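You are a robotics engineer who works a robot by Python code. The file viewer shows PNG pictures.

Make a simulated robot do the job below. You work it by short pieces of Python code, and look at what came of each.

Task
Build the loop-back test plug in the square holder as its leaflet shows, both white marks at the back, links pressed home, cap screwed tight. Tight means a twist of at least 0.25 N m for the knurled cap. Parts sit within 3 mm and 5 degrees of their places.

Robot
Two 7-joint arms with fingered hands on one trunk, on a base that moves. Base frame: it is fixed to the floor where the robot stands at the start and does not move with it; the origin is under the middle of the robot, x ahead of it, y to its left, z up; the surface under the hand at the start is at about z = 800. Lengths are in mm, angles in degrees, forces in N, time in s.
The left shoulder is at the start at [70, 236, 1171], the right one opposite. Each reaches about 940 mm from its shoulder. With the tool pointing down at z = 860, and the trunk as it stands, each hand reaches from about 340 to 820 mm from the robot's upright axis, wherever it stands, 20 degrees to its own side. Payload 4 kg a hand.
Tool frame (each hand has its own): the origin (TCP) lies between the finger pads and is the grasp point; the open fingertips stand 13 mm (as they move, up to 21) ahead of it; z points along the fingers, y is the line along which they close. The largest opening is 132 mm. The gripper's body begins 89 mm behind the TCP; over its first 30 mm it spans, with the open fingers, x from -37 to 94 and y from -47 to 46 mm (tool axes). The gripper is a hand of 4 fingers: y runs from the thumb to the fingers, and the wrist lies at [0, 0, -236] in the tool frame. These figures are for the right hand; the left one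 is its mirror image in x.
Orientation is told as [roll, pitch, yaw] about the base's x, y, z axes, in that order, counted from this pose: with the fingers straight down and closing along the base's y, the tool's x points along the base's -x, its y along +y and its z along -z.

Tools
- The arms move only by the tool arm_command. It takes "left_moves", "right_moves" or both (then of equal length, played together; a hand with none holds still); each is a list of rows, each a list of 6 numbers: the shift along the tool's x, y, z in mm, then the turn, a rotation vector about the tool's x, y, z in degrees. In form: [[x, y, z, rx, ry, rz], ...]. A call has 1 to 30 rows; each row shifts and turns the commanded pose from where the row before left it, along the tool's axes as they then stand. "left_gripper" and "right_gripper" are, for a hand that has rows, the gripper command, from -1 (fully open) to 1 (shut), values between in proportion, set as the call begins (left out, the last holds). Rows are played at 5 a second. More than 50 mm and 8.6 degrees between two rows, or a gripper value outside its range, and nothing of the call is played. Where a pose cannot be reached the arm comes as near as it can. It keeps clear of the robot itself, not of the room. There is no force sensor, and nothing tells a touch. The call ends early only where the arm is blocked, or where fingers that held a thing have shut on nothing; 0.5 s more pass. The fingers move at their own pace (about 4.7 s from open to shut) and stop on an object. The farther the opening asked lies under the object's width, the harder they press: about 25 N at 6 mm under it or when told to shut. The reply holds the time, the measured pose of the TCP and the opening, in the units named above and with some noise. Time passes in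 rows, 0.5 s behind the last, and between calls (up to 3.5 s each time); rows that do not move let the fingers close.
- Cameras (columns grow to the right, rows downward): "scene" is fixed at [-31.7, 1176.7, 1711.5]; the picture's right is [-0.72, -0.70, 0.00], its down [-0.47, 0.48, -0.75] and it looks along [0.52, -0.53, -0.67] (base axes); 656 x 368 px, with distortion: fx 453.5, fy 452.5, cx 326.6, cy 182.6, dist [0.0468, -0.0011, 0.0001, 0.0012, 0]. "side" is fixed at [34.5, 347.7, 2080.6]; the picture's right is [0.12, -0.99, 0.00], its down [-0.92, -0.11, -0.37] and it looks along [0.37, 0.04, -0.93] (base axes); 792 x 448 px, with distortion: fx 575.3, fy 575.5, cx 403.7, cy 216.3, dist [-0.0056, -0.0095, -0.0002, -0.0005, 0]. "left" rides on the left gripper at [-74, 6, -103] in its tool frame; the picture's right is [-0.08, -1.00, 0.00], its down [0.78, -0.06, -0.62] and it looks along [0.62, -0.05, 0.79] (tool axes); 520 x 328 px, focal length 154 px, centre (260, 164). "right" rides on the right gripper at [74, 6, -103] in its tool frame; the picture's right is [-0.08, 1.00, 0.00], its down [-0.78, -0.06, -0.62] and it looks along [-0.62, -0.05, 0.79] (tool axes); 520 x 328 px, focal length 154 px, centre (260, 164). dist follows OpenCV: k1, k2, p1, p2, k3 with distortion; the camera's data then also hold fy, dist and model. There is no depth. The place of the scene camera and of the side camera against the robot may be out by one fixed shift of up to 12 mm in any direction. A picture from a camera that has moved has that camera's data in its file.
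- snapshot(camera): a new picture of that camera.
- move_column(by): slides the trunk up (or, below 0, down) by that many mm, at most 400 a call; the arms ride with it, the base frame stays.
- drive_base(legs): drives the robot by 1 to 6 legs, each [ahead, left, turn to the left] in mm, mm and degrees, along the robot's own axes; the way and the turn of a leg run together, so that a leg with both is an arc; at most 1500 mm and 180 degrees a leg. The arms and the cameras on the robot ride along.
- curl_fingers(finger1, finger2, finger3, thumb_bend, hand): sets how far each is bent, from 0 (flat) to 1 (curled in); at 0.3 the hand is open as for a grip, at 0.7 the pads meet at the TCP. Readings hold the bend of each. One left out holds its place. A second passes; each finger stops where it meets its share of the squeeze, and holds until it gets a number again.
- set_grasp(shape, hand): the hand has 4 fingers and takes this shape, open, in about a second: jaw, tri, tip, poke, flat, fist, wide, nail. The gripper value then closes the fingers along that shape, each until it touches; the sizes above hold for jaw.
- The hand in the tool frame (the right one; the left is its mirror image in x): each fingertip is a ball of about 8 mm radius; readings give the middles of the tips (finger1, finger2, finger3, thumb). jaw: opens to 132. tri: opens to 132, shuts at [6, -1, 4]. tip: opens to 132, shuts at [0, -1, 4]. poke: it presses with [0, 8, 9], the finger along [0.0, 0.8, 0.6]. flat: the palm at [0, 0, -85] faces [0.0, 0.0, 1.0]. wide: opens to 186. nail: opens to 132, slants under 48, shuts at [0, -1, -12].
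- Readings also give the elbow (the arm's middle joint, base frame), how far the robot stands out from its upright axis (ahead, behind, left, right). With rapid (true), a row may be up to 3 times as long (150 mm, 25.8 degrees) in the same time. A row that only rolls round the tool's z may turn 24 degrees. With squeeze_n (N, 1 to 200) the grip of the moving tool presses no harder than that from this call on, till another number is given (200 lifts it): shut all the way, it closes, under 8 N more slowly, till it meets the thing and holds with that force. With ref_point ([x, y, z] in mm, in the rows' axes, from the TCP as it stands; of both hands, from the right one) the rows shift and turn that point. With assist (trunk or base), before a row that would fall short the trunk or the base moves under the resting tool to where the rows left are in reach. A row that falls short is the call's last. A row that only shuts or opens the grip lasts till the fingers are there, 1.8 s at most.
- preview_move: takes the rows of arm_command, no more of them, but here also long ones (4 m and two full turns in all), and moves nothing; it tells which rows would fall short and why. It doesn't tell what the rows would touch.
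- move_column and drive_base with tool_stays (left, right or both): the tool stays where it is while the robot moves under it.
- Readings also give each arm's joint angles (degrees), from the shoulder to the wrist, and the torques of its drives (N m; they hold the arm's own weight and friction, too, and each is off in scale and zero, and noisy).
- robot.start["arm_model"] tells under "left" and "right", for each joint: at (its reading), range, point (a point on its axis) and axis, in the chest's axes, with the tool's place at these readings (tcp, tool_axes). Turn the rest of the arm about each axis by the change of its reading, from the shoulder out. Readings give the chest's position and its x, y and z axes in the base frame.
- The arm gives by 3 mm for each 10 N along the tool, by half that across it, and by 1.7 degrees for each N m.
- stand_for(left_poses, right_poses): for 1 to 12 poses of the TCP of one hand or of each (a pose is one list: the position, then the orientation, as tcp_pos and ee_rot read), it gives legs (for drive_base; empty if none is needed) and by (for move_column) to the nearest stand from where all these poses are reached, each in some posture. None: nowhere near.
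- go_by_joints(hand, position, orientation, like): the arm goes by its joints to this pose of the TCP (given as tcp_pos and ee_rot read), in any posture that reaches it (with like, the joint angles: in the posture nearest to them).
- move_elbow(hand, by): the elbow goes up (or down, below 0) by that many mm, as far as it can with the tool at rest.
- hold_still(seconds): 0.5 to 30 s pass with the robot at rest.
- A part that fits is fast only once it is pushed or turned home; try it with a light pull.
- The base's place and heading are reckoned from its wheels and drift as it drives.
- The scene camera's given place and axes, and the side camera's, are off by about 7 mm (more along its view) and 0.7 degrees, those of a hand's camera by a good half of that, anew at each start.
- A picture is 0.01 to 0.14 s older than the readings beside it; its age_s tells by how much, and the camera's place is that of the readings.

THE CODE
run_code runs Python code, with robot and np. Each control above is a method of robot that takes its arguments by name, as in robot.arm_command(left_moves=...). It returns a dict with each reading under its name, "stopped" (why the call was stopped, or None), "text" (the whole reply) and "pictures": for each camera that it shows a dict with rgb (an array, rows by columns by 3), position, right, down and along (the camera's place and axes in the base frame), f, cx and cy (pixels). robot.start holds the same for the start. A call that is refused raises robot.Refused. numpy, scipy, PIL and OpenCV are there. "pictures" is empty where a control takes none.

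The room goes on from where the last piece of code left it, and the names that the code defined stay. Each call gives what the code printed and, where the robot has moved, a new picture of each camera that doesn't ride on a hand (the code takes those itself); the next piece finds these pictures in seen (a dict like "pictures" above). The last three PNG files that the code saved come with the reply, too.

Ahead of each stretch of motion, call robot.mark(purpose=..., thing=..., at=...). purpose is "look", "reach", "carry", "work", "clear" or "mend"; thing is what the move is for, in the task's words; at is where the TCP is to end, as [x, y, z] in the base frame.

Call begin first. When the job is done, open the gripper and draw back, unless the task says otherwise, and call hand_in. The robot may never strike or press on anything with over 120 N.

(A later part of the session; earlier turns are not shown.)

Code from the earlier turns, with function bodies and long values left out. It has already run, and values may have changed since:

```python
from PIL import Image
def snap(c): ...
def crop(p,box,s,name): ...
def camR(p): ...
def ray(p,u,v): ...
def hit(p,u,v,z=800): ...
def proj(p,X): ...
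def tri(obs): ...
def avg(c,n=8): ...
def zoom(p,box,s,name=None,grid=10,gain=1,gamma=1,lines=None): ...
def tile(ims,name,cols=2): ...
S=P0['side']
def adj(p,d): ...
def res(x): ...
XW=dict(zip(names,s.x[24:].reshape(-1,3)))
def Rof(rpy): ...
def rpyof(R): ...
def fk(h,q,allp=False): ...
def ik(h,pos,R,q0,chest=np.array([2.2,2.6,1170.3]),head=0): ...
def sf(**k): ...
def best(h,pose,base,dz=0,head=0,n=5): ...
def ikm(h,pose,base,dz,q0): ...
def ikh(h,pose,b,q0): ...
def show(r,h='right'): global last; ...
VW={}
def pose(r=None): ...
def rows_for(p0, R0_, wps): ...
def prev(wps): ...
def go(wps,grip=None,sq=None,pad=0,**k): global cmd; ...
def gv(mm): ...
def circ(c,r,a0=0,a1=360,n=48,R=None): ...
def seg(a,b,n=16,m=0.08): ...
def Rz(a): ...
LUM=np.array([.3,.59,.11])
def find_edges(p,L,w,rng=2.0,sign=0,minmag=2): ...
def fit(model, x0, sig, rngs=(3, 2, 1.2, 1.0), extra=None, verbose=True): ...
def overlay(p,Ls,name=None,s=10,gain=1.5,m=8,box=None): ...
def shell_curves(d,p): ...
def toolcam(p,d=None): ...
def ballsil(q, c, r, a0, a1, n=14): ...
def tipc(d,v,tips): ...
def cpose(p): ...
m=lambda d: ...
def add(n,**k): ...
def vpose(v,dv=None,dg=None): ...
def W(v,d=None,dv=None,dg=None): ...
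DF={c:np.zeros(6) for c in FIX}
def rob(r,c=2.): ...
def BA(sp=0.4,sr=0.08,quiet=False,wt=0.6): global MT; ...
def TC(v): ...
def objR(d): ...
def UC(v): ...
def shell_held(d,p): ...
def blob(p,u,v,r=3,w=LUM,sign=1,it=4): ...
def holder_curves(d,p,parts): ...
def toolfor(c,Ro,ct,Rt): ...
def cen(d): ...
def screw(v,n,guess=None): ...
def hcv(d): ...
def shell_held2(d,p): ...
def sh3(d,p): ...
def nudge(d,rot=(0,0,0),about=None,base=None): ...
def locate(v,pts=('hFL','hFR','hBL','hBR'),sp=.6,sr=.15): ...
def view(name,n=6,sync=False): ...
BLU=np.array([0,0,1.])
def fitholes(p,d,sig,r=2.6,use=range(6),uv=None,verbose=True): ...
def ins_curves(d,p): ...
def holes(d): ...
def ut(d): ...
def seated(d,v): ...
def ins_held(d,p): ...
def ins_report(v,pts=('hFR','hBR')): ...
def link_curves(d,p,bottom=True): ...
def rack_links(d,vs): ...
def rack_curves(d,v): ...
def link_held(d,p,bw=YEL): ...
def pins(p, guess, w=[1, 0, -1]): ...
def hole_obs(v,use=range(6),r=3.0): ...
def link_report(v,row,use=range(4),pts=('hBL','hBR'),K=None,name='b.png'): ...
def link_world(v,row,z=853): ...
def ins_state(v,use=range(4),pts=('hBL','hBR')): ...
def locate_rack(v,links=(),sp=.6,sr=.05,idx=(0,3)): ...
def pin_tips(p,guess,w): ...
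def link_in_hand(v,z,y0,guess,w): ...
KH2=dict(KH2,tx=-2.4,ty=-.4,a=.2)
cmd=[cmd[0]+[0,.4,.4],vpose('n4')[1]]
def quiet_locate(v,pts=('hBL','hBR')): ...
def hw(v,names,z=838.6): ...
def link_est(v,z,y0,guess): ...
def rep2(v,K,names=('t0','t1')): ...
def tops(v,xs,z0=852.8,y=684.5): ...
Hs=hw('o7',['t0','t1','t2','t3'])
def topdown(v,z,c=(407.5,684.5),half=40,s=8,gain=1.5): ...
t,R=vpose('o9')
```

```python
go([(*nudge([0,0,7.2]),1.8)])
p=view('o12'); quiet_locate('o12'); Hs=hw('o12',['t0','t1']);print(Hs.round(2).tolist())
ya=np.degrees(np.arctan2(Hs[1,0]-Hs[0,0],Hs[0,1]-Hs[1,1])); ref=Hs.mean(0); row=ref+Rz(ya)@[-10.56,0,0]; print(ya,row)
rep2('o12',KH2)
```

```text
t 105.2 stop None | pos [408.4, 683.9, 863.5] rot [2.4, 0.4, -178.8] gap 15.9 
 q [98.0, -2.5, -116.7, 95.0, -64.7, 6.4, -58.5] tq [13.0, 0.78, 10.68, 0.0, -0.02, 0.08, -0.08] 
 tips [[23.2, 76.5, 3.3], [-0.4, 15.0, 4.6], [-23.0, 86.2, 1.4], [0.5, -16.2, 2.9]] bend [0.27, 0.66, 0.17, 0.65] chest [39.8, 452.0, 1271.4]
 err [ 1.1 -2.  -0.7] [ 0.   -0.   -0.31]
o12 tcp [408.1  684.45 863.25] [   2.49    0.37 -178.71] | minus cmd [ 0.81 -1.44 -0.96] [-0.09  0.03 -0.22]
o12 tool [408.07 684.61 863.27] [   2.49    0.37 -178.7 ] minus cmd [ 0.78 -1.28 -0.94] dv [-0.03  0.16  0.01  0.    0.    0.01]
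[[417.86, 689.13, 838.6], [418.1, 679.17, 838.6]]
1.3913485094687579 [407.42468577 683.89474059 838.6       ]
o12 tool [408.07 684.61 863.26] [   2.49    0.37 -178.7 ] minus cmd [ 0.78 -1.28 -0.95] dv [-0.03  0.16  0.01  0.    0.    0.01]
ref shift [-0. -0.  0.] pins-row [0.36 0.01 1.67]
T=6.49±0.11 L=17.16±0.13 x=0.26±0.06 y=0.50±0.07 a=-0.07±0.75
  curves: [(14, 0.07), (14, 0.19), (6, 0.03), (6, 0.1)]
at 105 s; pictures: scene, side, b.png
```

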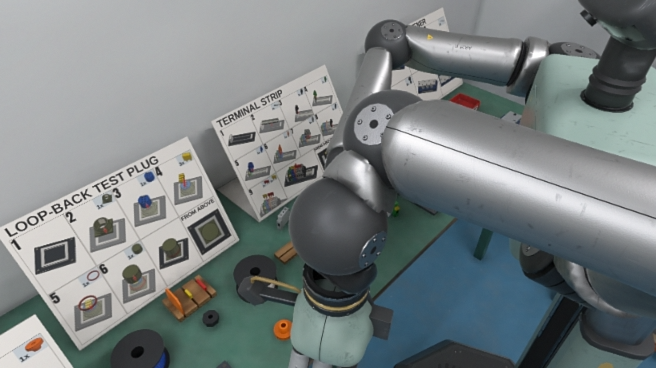

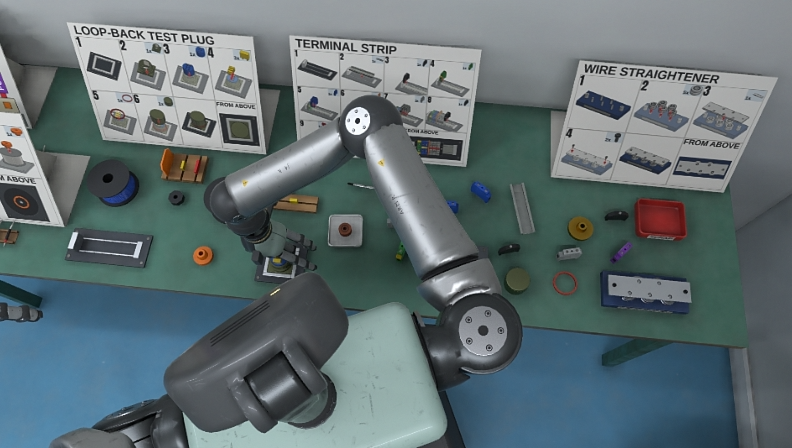

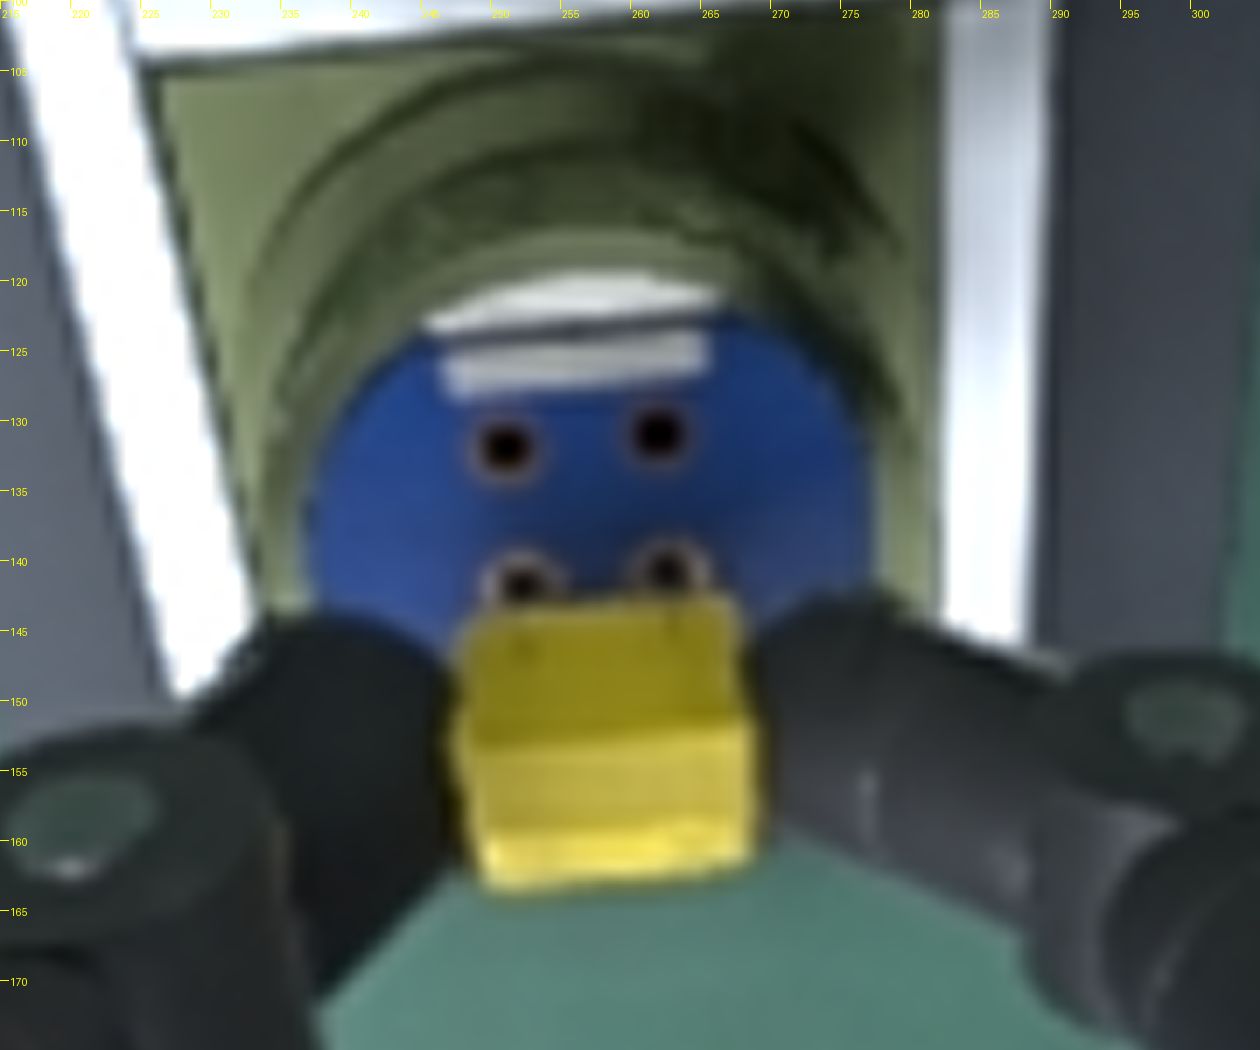

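```python
go([(*nudge([-.25,0,-1]),1),(*nudge([-.25,0,-8.7]),1)])
p=view('o13'); rep2('o13',KH2)
t,R=vpose('o13')
if t[2]-cmd[0][2]<1.0:
    go([],grip=gv(28),pad=2)
    p=view('o14',10); quiet_locate('o14'); Hs=hw('o14',['t0','t1']);print(Hs.round(2).tolist()); xb=Hs[:,0].mean(); tops('o14',[xb-21,xb-10.5],853.3)
    tile([zoom(VW[v],(218,105,298,180),9,grid=5,gain=1.6) for v in('o13','o14')],'b.png')
```

```text
t 107.4 stop None | pos [407.2, 684.6, 855.8] rot [2.4, 0.4, -178.8] gap 15.9 
 q [97.0, -2.9, -117.3, 94.3, -64.1, 5.8, -58.8] tq [12.03, 1.41, 9.93, -0.92, 0.04, -0.09, -0.1] 
 tips [[23.2, 76.5, 3.3], [-0.4, 15.0, 4.6], [-23.0, 86.2, 1.4], [0.5, -16.2, 2.9]] bend [0.27, 0.66, 0.17, 0.65] chest [39.8, 452.1, 1271.4]
 err [ 0.2 -1.3  0.3] [ 0.   -0.   -0.31]
o13 tcp [407.36 684.51 855.31] [   2.46    0.4  -178.72] | minus cmd [ 0.32 -1.38 -0.2 ] [-0.06 -0.   -0.23]
o13 tool [407.16 685.14 855.08] [   2.45    0.4  -178.7 ] minus cmd [ 0.12 -0.75 -0.43] dv [-0.2   0.62 -0.23  0.01  0.    0.02]
ref shift [-0.36  0.25  0.  ] pins-row [-0.17  0.31 -6.51]
T=8.89±0.10 L=17.15±0.13 x=1.38±0.05 y=0.50±0.07 a=0.45±0.70
  curves: [(14, 0.0), (14, 0.05), (6, 0.05), (6, 0.11)]
t 108.9 stop None | pos [407.3, 684.4, 855.8] rot [2.4, 0.4, -178.8] gap 28.2 
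 q [97.0, -2.8, -117.3, 94.3, -64.1, 5.8, -58.8] tq [12.47, 0.85, 10.64, -1.07, 0.01, 0.01, 0.04] 
 tips [[23.0, 101.5, -11.4], [0.3, 22.5, 5.2], [-23.5, 101.1, -11.2], [0.1, -22.8, 2.8]] bend [0.01, 0.62, 0.02, 0.61] chest [39.8, 452.0, 1271.4]
 err [ 0.3 -1.5  0.3] [ 0.   -0.   -0.31]
o14 tcp [407.42 684.36 855.36] [   2.46    0.41 -178.72] | minus cmd [ 0.38 -1.53 -0.15] [-0.06 -0.01 -0.23]
o14 tool [407.42 684.73 855.01] [   2.45    0.4  -178.71] minus cmd [ 0.38 -1.16 -0.5 ] dv [ 0.01  0.36 -0.35  0.    0.    0.01]
[[417.41, 689.24, 838.6], [417.58, 679.48, 838.6]]
o14 [(853.19, 3.7, 7.29), (854.05, 2.6, 7.24)]
at 109 s; pictures: scene, side, b.png
```

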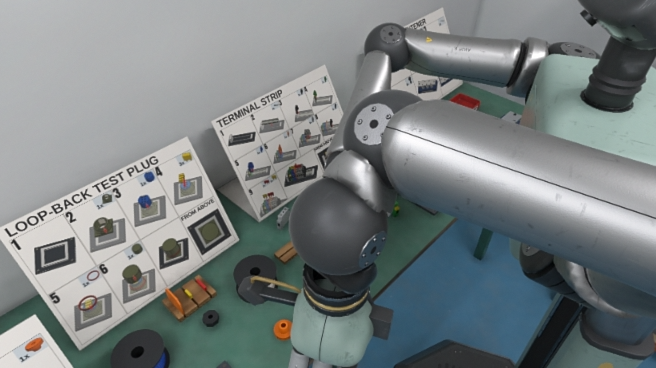

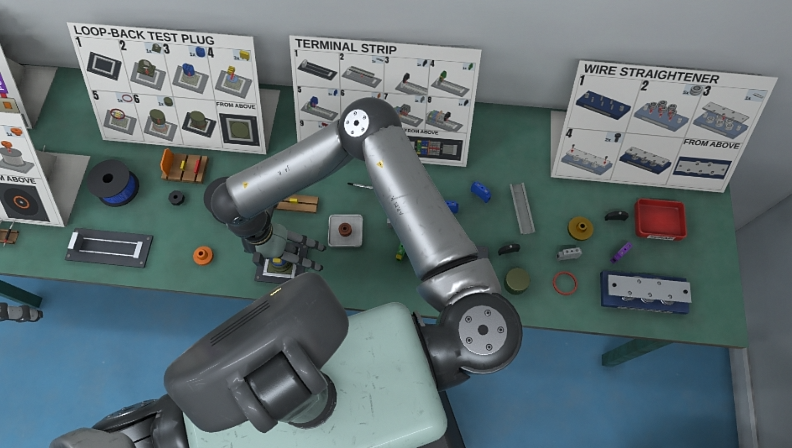

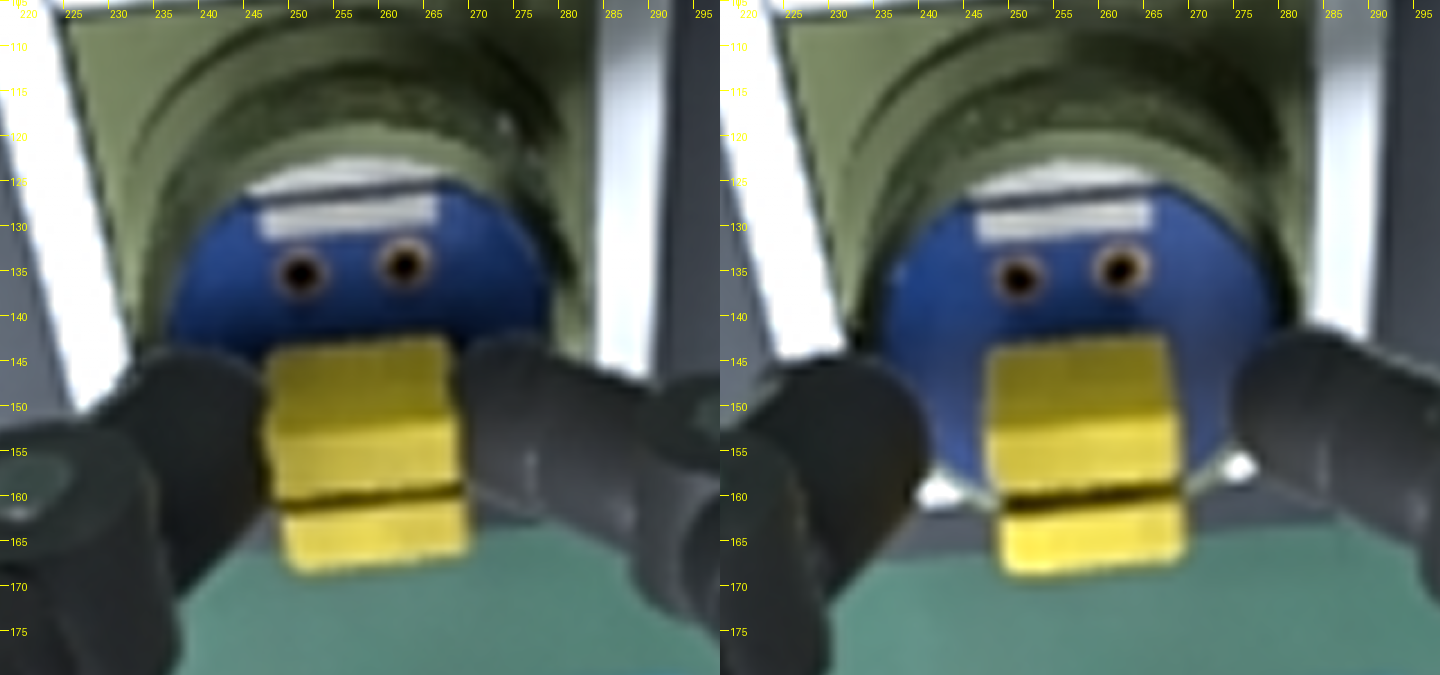

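```python
t,R=vpose('o14'); ball=t+R@[0,22.3,5.2]; d=np.array([407.0,684.2,862])-ball; print(d)
robot.mark(purpose='work',thing='second link',at=list((t+d).round()))
grip_pose=(cmd[0].copy(),cmd[1].copy())
go([(*nudge([0,0,d[2]+2.5]),7),(*nudge(d+[0,0,3]),8),(*nudge(d+[0,0,-6]),1.5)],sq=200,pad=1)
p=view('o15'); quiet_locate('o15')
zoom(p,(225,105,315,180),12,'b.png',grid=5,gain=1.6)
```

```text
[-0.95907141 21.96611389 11.23081014]
t 111.8 stop None | pos [407.2, 701.8, 866.6] rot [3.5, 0.4, -178.7] gap 31.5 
 q [98.3, -6.5, -117.3, 89.5, -64.9, 9.9, -59.6] tq [10.56, 0.25, 10.05, -4.05, 2.02, -1.24, -0.09] 
 tips [[23.0, 101.5, -11.4], [-0.9, 25.1, 5.7], [-22.7, 100.4, -9.6], [0.1, -22.8, 2.8]] bend [0.01, 0.59, 0.02, 0.61] chest [37.7, 449.8, 1270.3]
 err [ 1.1 -6.1  5.9] [-1.1  -0.03 -0.22]
o15 tcp [406.67 702.01 866.25] [   3.47    0.37 -178.74] | minus cmd [ 0.59 -5.84  5.51] [-1.07  0.   -0.25]
o15 tool [406.57 702.63 865.65] [   3.47    0.37 -178.74] minus cmd [ 0.49 -5.23  4.91] dv [-0.09  0.61 -0.6   0.01  0.    0.  ]
at 112 s; pictures: scene, side, b.png
```

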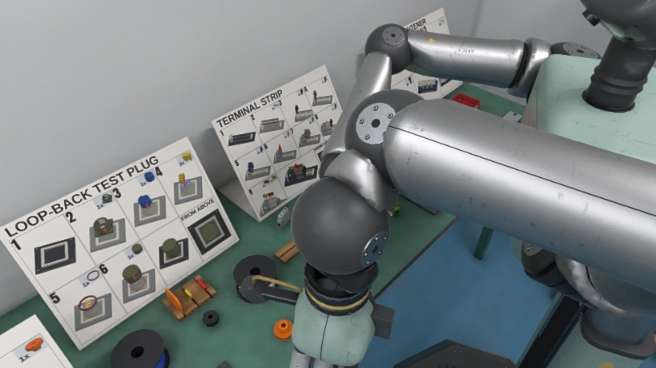

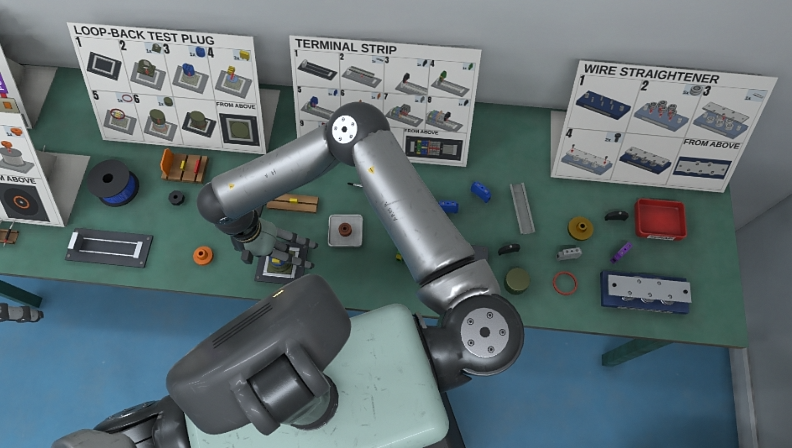

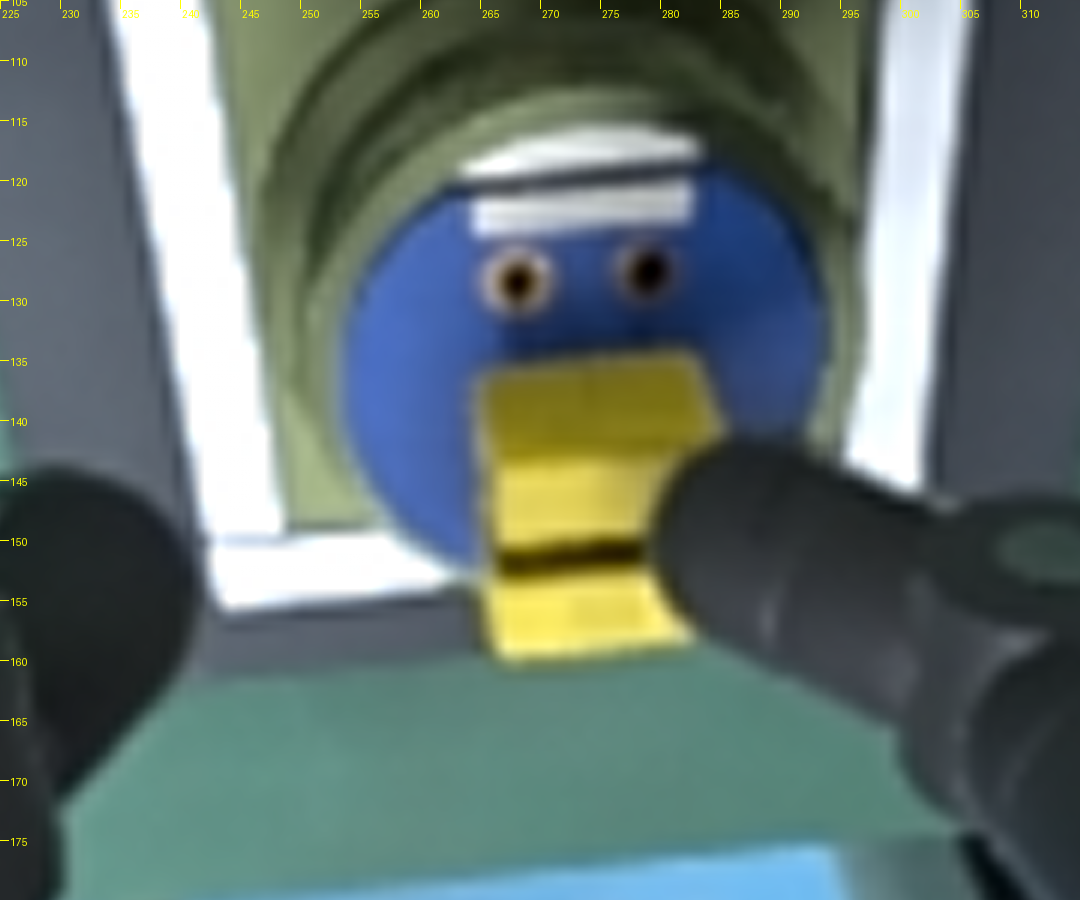

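```python
tile([topdown(v,838.6,half=28) for v in('o14','o15')]+[topdown(v,811,half=38,s=5.9) for v in('o14','o15')],'a.png',2)
print(last['text'])
```

```text
time: 111.8
left_tcp_pos: [125.5, 1000.7, 1221.9]
left_ee_rot: [-0.2, 0.1, 26.0]
left_finger_gap: 131.6
left_shape: jaw
left_bend: [0.3, 0.3, 0.3, 0.3]
left_fingertips: [[-22.2, 73.9, 4.8], [0.3, 73.5, 4.9], [22.8, 73.7, 5.4], [-0.3, -75.9, 4.2]]
left_joint angles: [18.1, 136.3, -2.5, 120.4, -81.1, 47.4, -154.5]
left_joint torques: [4.87, 18.27, 7.74, -4.62, -0.03, -0.06, -0.03]
left_elbow: [-148.6, 885.4, 1515.0]
right_tcp_pos: [407.2, 701.8, 866.6]
right_ee_rot: [3.5, 0.4, -178.7]
right_finger_gap: 31.5
right_shape: tip
right_bend: [0.01, 0.59, 0.02, 0.61]
right_fingertips: [[23.0, 101.5, -11.4], [-0.9, 25.1, 5.7], [-22.7, 100.4, -9.6], [0.1, -22.8, 2.8]]
right_joint angles: [98.3, -6.5, -117.3, 89.5, -64.9, 9.9, -59.6]
right_joint torques: [10.56, 0.25, 10.05, -4.05, 2.02, -1.24, -0.09]
right_elbow: [480.9, 479.9, 1305.0]
right joints allow a turn about the tool's z of: [240.0, -130.0]
trunk travel left (down, up): [-750.0, 190.0]
robot x, y, heading: [39.5, 447.8, 25.8]
stands out: [538.0, 288.0, 559.0, 298.0]
chest position: [37.7, 449.8, 1270.3]
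chest axes: [[0.8987, 0.4385, -0.0008], [-0.4385, 0.8987, -0.0008], [0.0004, 0.0011, 1.0]]
at 112 s; pictures: a.png
```

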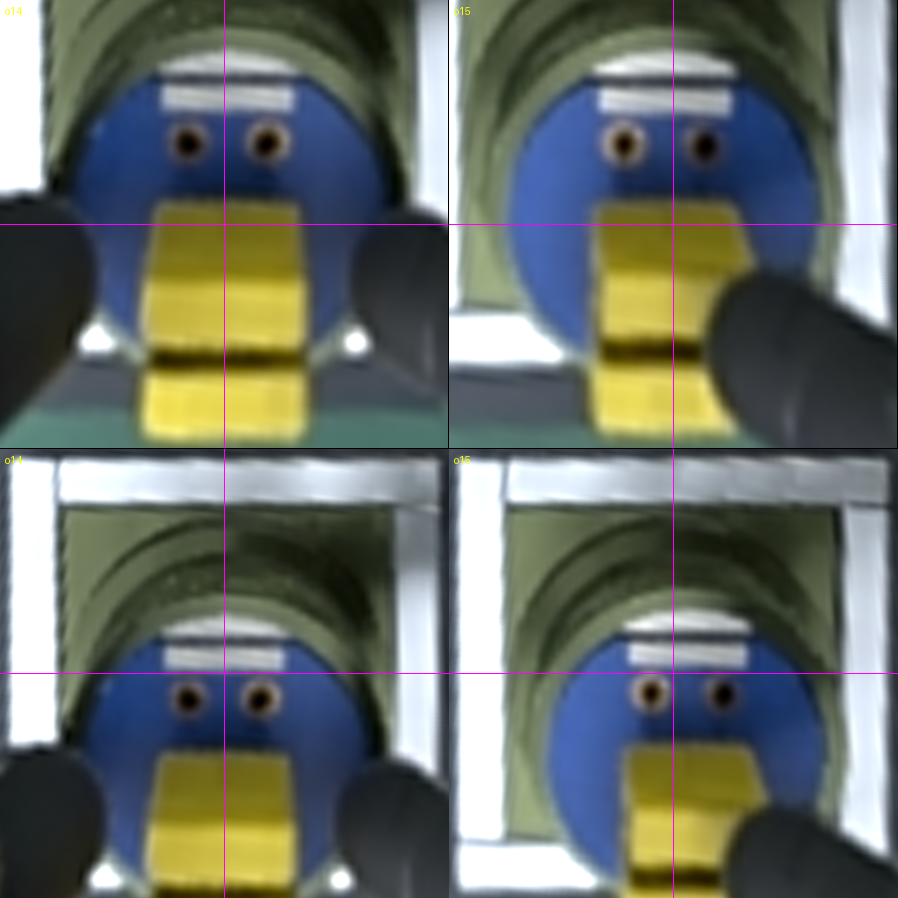

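```python
go([(*nudge([0,-4,3]),2.5),(*nudge([0,-4,11]),3)],pad=1)
p=view('o16',10); quiet_locate('o16'); Hs=hw('o16',['t0','t1']);print(Hs.round(2).tolist()); xb=Hs[:,0].mean()
def tops2(v,xs,y0,y1,z0=853.3,a=1.0):
    p=W(v);o=[]
    for x in xs:
        d=fit(lambda d:[(p,seg([x+s*d['T']/2-np.radians(a)*(y0-684.3),y0,d['z']],[x+s*d['T']/2-np.radians(a)*(y1-684.3),y1,d['z']],10,0),LUM,0) for s in(1,-1)],dict(z=z0,T=7.3),dict(z=3,T=.5),rngs=(1.2,1,.8),verbose=False); o.append((round(float(d['z']),2),round(float(d['T']),2)))
    print(v,o)
tops2('o16',[xb-21,xb-10.5],685,691);tops2('o15',[396.5,407],685,691);tops2('o14',[396.5,407],685,691);tops2('o10',[396.5,407],685,691)
zoom(p,(225,105,315,180),12,'b.png',grid=5,gain=1.6)
```

```text
t 113.5 stop None | pos [407.0, 701.8, 872.9] rot [2.5, 0.4, -178.8] gap 24.7 
 q [99.2, -5.2, -116.5, 91.8, -64.7, 9.1, -58.8] tq [12.08, 1.86, 9.63, -1.57, 0.31, -0.27, -0.12] 
 tips [[23.0, 101.5, -11.4], [0.2, 13.3, 3.5], [-23.1, 100.8, -10.8], [0.1, -22.8, 2.8]] bend [0.01, 0.67, 0.02, 0.61] chest [39.4, 451.4, 1269.3]
 err [ 0.9 -2.1  1.2] [-0.1  -0.   -0.31]
o16 tcp [407.04 701.44 872.34] [   2.45    0.42 -178.73] | minus cmd [ 0.96 -2.42  0.6 ] [-0.05 -0.02 -0.24]
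o16 tool [406.66 702.02 871.25] [   2.44    0.41 -178.72] minus cmd [ 0.58 -1.83 -0.49] dv [-0.38  0.58 -1.09  0.01  0.01  0.01]
[[416.06, 692.04, 838.6], [415.55, 681.86, 838.6]]
o16 [(853.81, 7.35), (854.34, 6.77)]
o15 [(853.75, 7.5), (853.99, 6.83)]
o14 [(853.32, 7.29), (854.11, 7.25)]
o10 [(852.92, 7.28), (853.52, 7.27)]
at 114 s; pictures: scene, side, b.png
```

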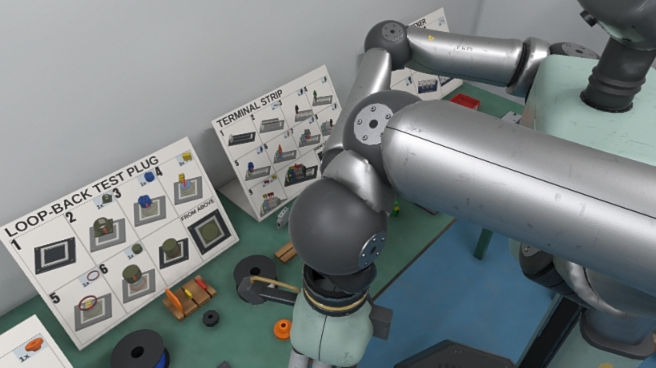

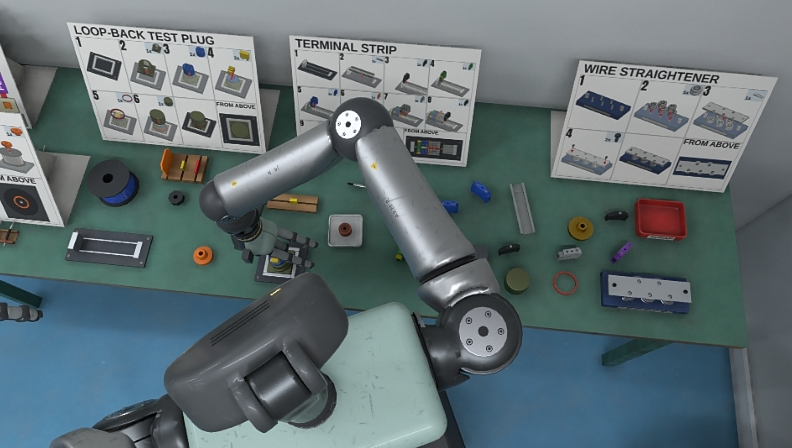

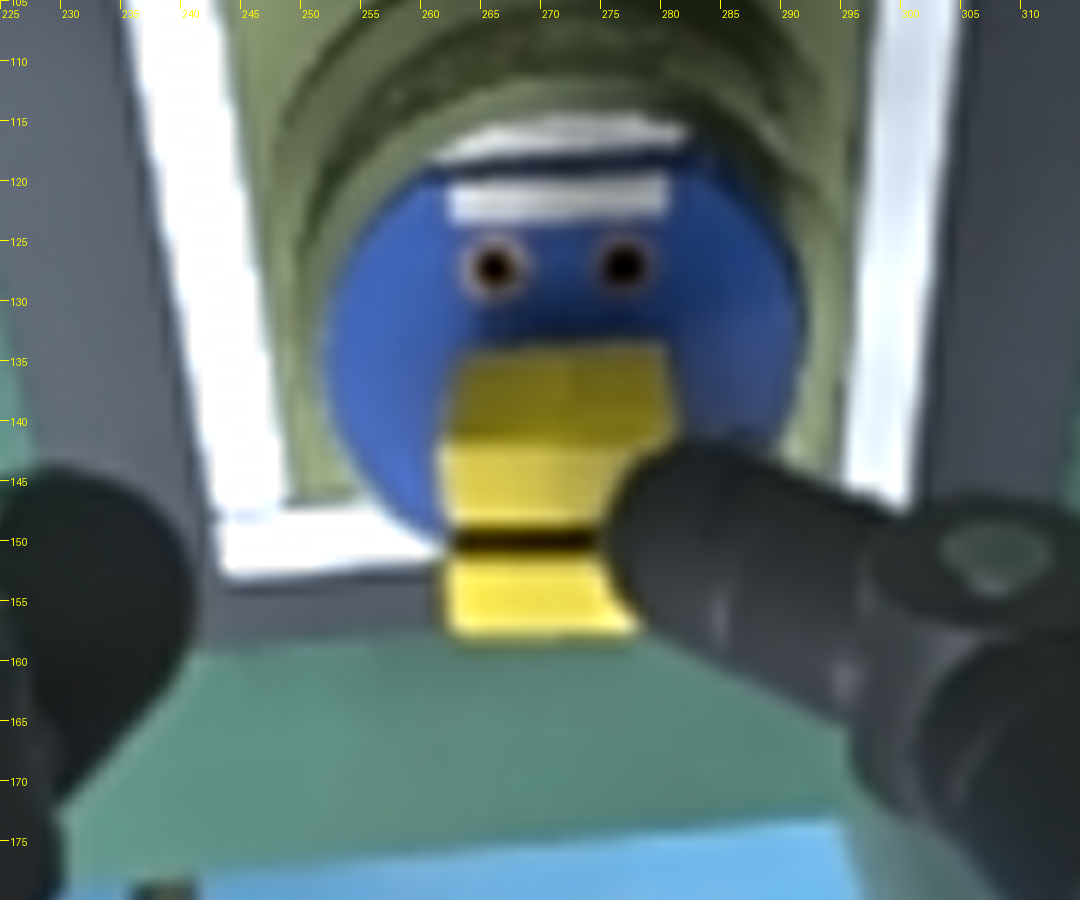

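```python
p=view('o17',6); quiet_locate('o17')
tile([topdown(v,838.6,half=28) for v in('o15','o16','o17')]+[topdown(v,811,half=38,s=5.9) for v in('o15','o16','o17')],'a.png',3)
u=UC('o17')
zoom(u,(215,90,345,190),10,'b.png',grid=5,gain=1.8,lines=[ballsil(u,[0,22,-5],8,0,360,30)])
```

```text
o17 tcp [407.04 701.44 872.34] [   2.45    0.42 -178.73] | minus cmd [ 0.96 -2.42  0.6 ] [-0.05 -0.02 -0.24]
o17 tool [406.67 702.03 871.26] [   2.44    0.41 -178.72] minus cmd [ 0.59 -1.83 -0.48] dv [-0.37  0.59 -1.08  0.01  0.01  0.01]
at 114 s; pictures: a.png, b.png
```

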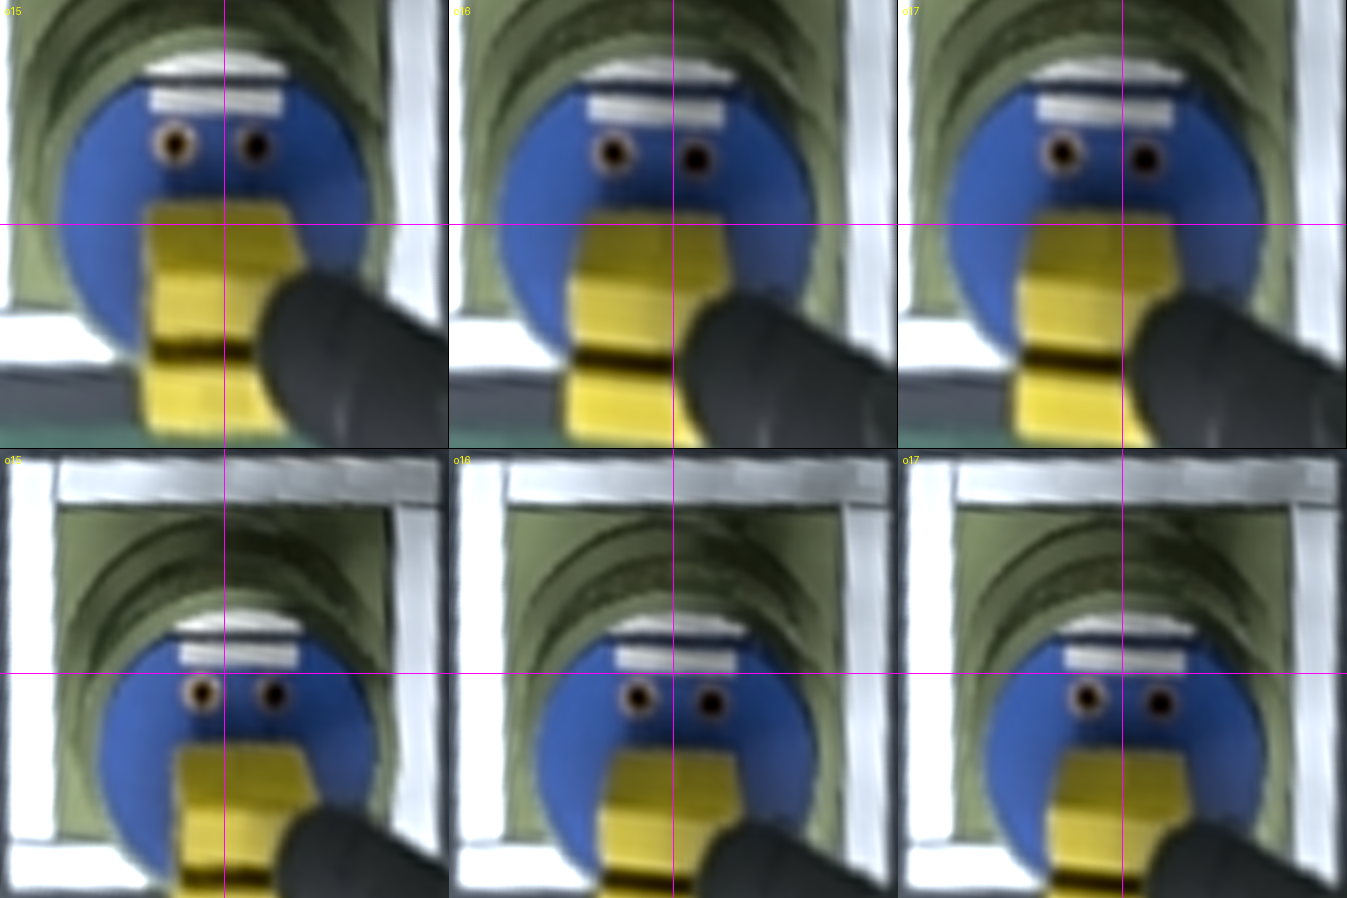

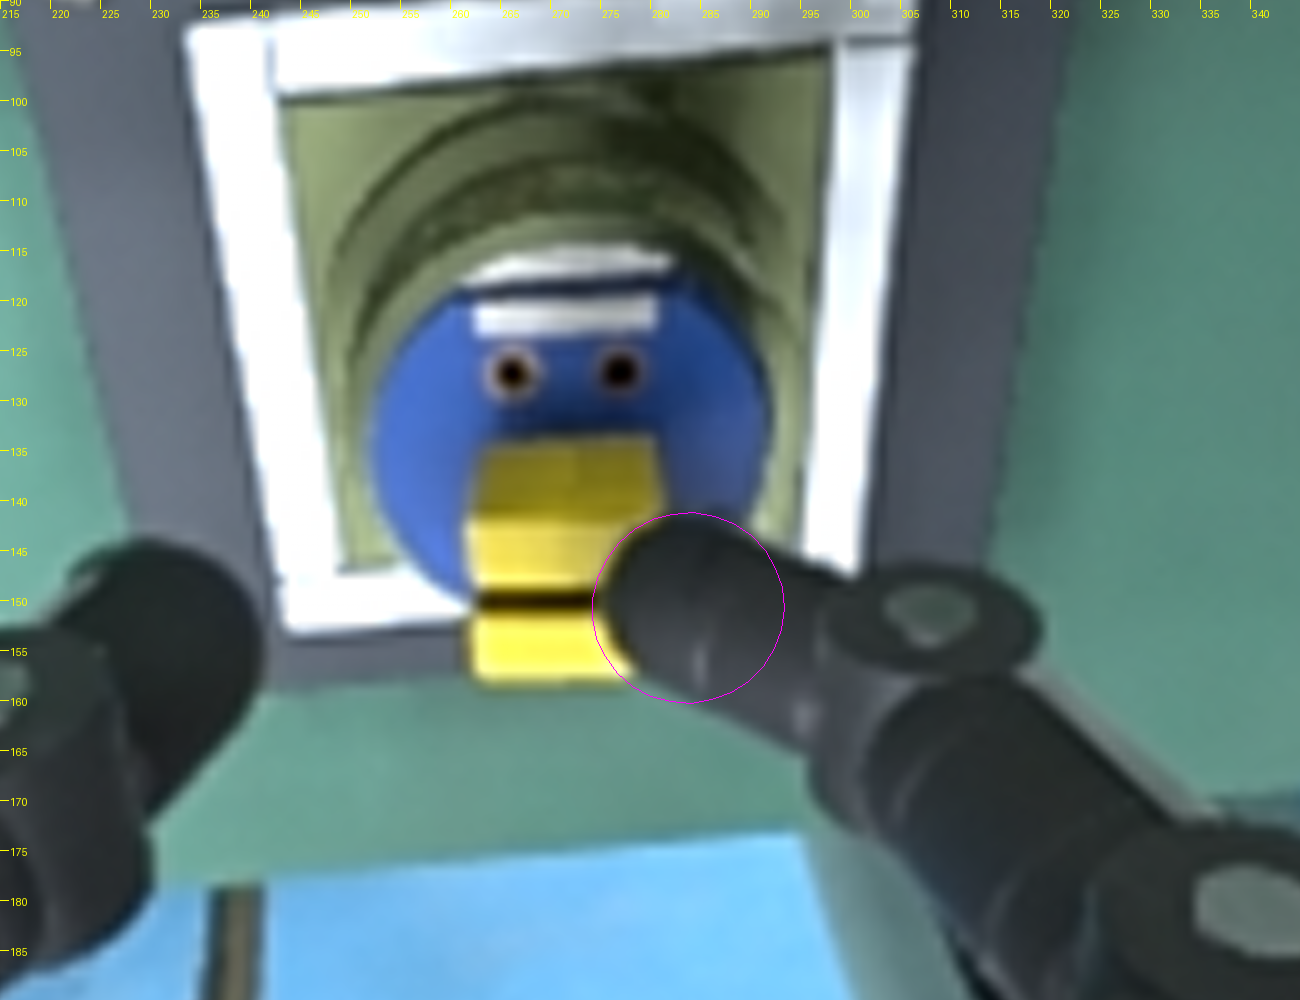

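```python
print(cmd)
show(last)
```

```text
[array([406.08001579, 703.85728267, 871.74008554]), array([[ 0.99962914,  0.02600784,  0.008073  ],
       [ 0.02632245, -0.99878429, -0.04167827],
       [ 0.00697922,  0.04187531, -0.99909847]])]
t 113.5 stop None | pos [407.0, 701.8, 872.9] rot [2.5, 0.4, -178.8] gap 24.7 
 q [99.2, -5.2, -116.5, 91.8, -64.7, 9.1, -58.8] tq [12.08, 1.86, 9.63, -1.57, 0.31, -0.27, -0.12] 
 tips [[23.0, 101.5, -11.4], [0.2, 13.3, 3.5], [-23.1, 100.8, -10.8], [0.1, -22.8, 2.8]] bend [0.01, 0.67, 0.02, 0.61] chest [39.4, 451.4, 1269.3]
at 114 s; pictures: none, as the robot has not moved
```

```python
view('c0',6)
zoom(VW['c0'],(180,70,340,200),7,'a.png',grid=10,gain=1.5)
Image.fromarray(VW['c0']['rgb']).resize((1040,656)).save('b.png')
s=avg('side',6); uv=proj(adj(S,DF['S']),np.array([[407,684,840]]))[0]; print(uv)
zoom(s,(int(uv[0])-50,int(uv[1])-40,int(uv[0])+50,int(uv[1])+40),9,'c.png')
```

```text
c0 tcp [407.04 701.44 872.34] [   2.45    0.42 -178.73] | minus cmd [ 0.96 -2.42  0.6 ] [-0.05 -0.02 -0.24]
[278.13994161 257.23030996]
at 114 s; pictures: a.png, b.png, c.png
```

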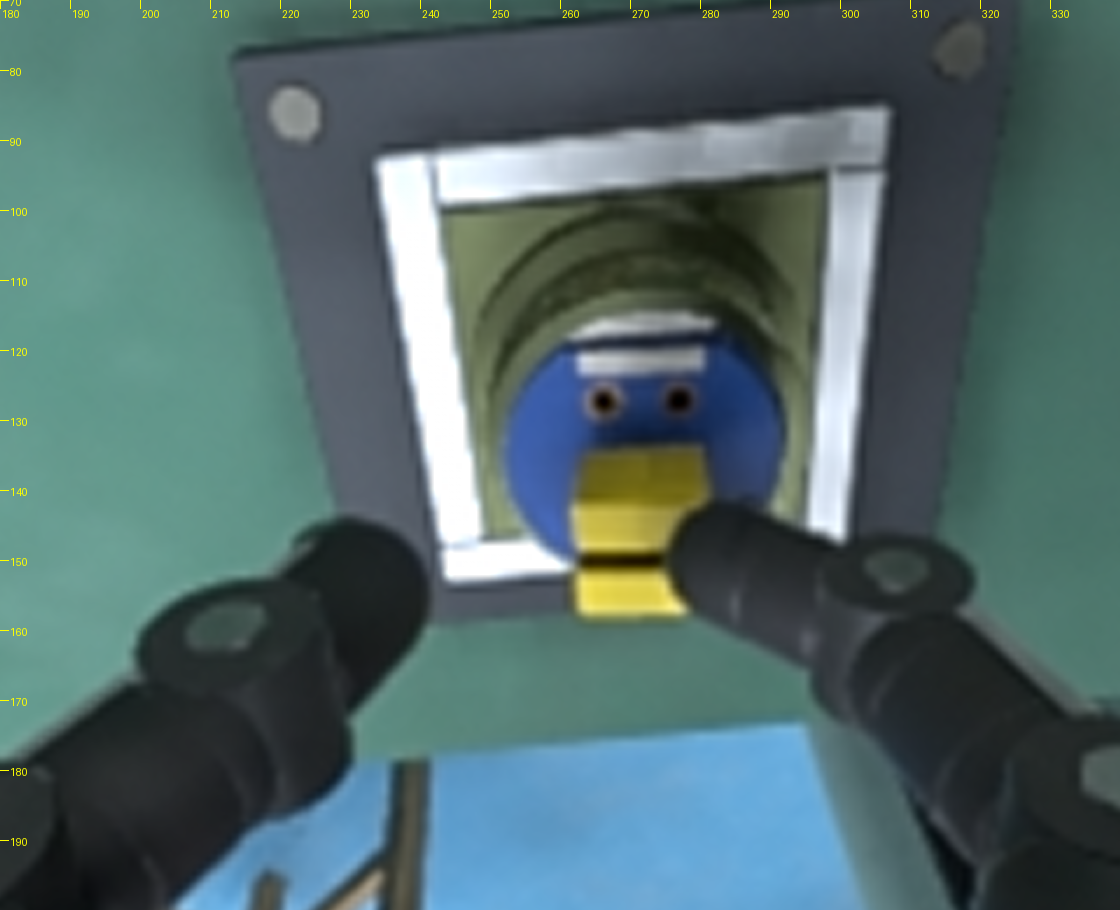

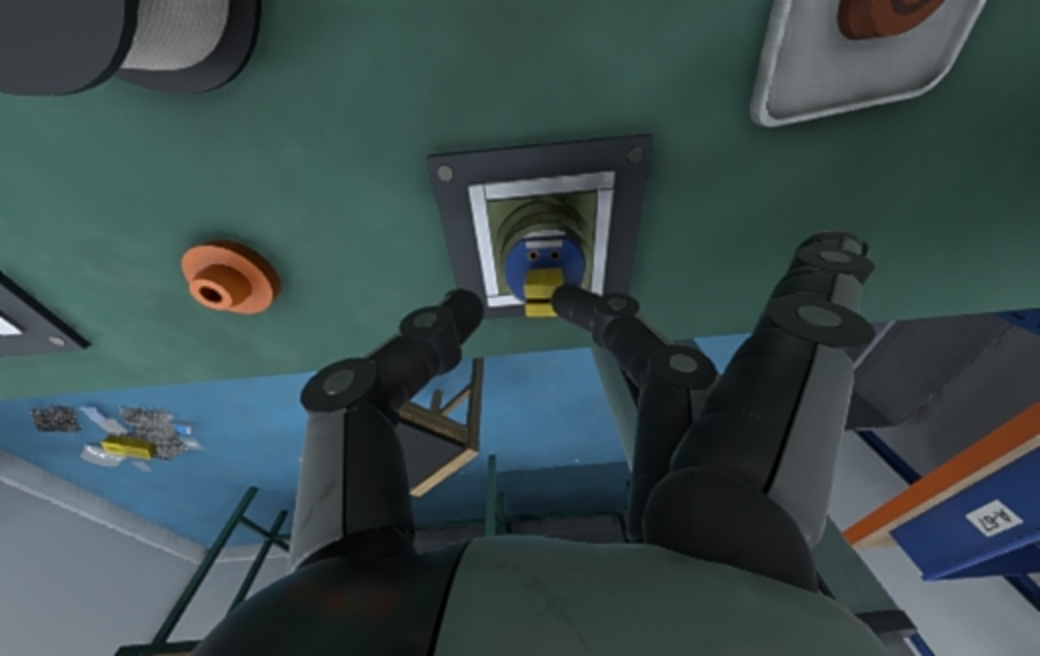

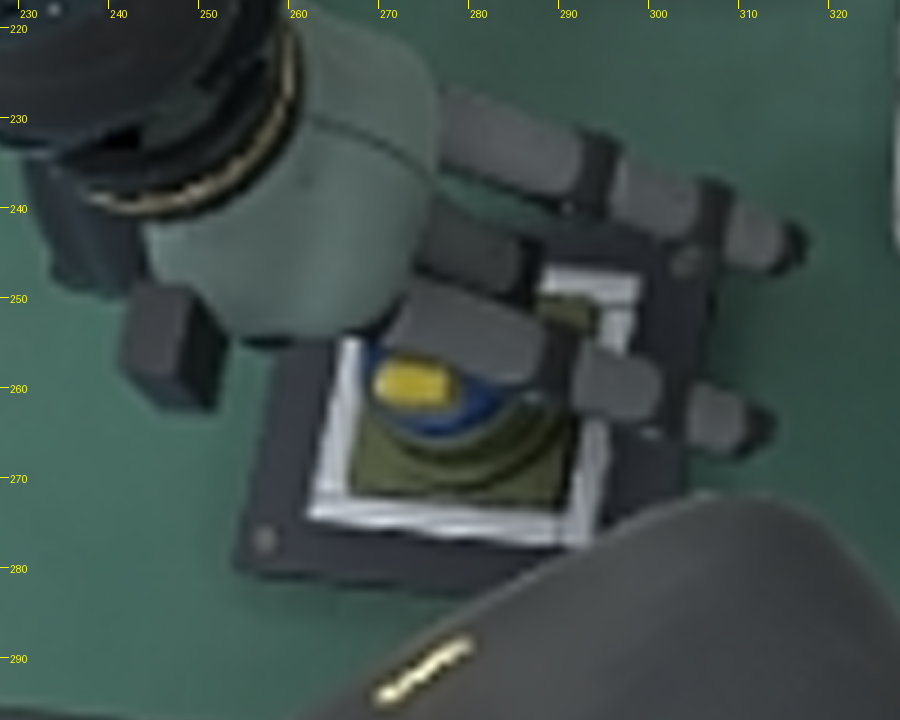

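```python
r=robot.snapshot(camera='right'); print(r['text'])
quiet_locate('c0'); print(hw('c0',['t0','t1']), XW['t0'],XW['t1'])
print(list(VW.keys()))
```

```text
taken
c0 tool [406.66 702.02 871.26] [   2.44    0.41 -178.72] minus cmd [ 0.58 -1.84 -0.48] dv [-0.37  0.58 -1.09  0.01  0.01  0.01]
[[416.07382731 692.02710002 838.6       ]
 [415.55190796 681.87160877 838.6       ]] [417.4278553  688.89907697 838.6       ] [417.76604879 678.95406617 838.6       ]
['v0', 'v1', 'v1b', 'v2', 'R0', 'v3', 'v4', 'h1', 'h2', 'h3', 'h4', 'h5', 'h6', 'i1', 'i2', 'i3', 'i4', 'j1', 'j2', 'j3', 'j4', 'j5', 'j6', 'k1', 'k2', 'k3', 'k4', 'm1', 'm2', 'm3', 'm4', 'm5', 'm6', 'm7', 'm8', 'm9', 'm10', 'n1', 'n2', 'n3', 'n4', 'o1', 'o2', 'o3', 'o4', 'o5', 'o6', 'o7', 'o8', 'o9', 'o10', 'o11', 'o12', 'o13', 'o14', 'o15', 'o16', 'o17', 'c0']
at 114 s; pictures: none, as the robot has not moved
```

```python
ims=[zoom(VW[v],(215,75,325,185),5,None,grid=10,gain=1.5) for v in ['o13','o14','o15','o16','o17','c0']]
for v in ['o13','o14','o15','o16','o17','c0']: print(v,vpose(v)[0].round(1),VW[v]['tips'][[1,3]].tolist())
W_=ims[0].size[0];H_=ims[0].size[1]
o=Image.new('RGB',(W_*3,H_*2))
for i,m in enumerate(ims): o.paste(m,((i%3)*W_,(i//3)*H_))
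o.save('a.png')
print(r.keys())
```

```text
o13 [407.2 685.1 855.1] [[-0.4, 15.0, 4.6], [0.5, -16.2, 2.9]]
o14 [407.4 684.7 855. ] [[0.3, 22.5, 5.2], [0.1, -22.8, 2.8]]
o15 [406.6 702.6 865.6] [[-0.9, 25.1, 5.7], [0.1, -22.8, 2.8]]
o16 [406.7 702.  871.3] [[0.2, 13.3, 3.5], [0.1, -22.8, 2.8]]
o17 [406.7 702.  871.3] [[0.2, 13.3, 3.5], [0.1, -22.8, 2.8]]
c0 [406.7 702.  871.3] [[0.2, 13.3, 3.5], [0.1, -22.8, 2.8]]
dict_keys(['stopped', 'text', 'taken', 'pictures'])
at 114 s; pictures: a.png
```

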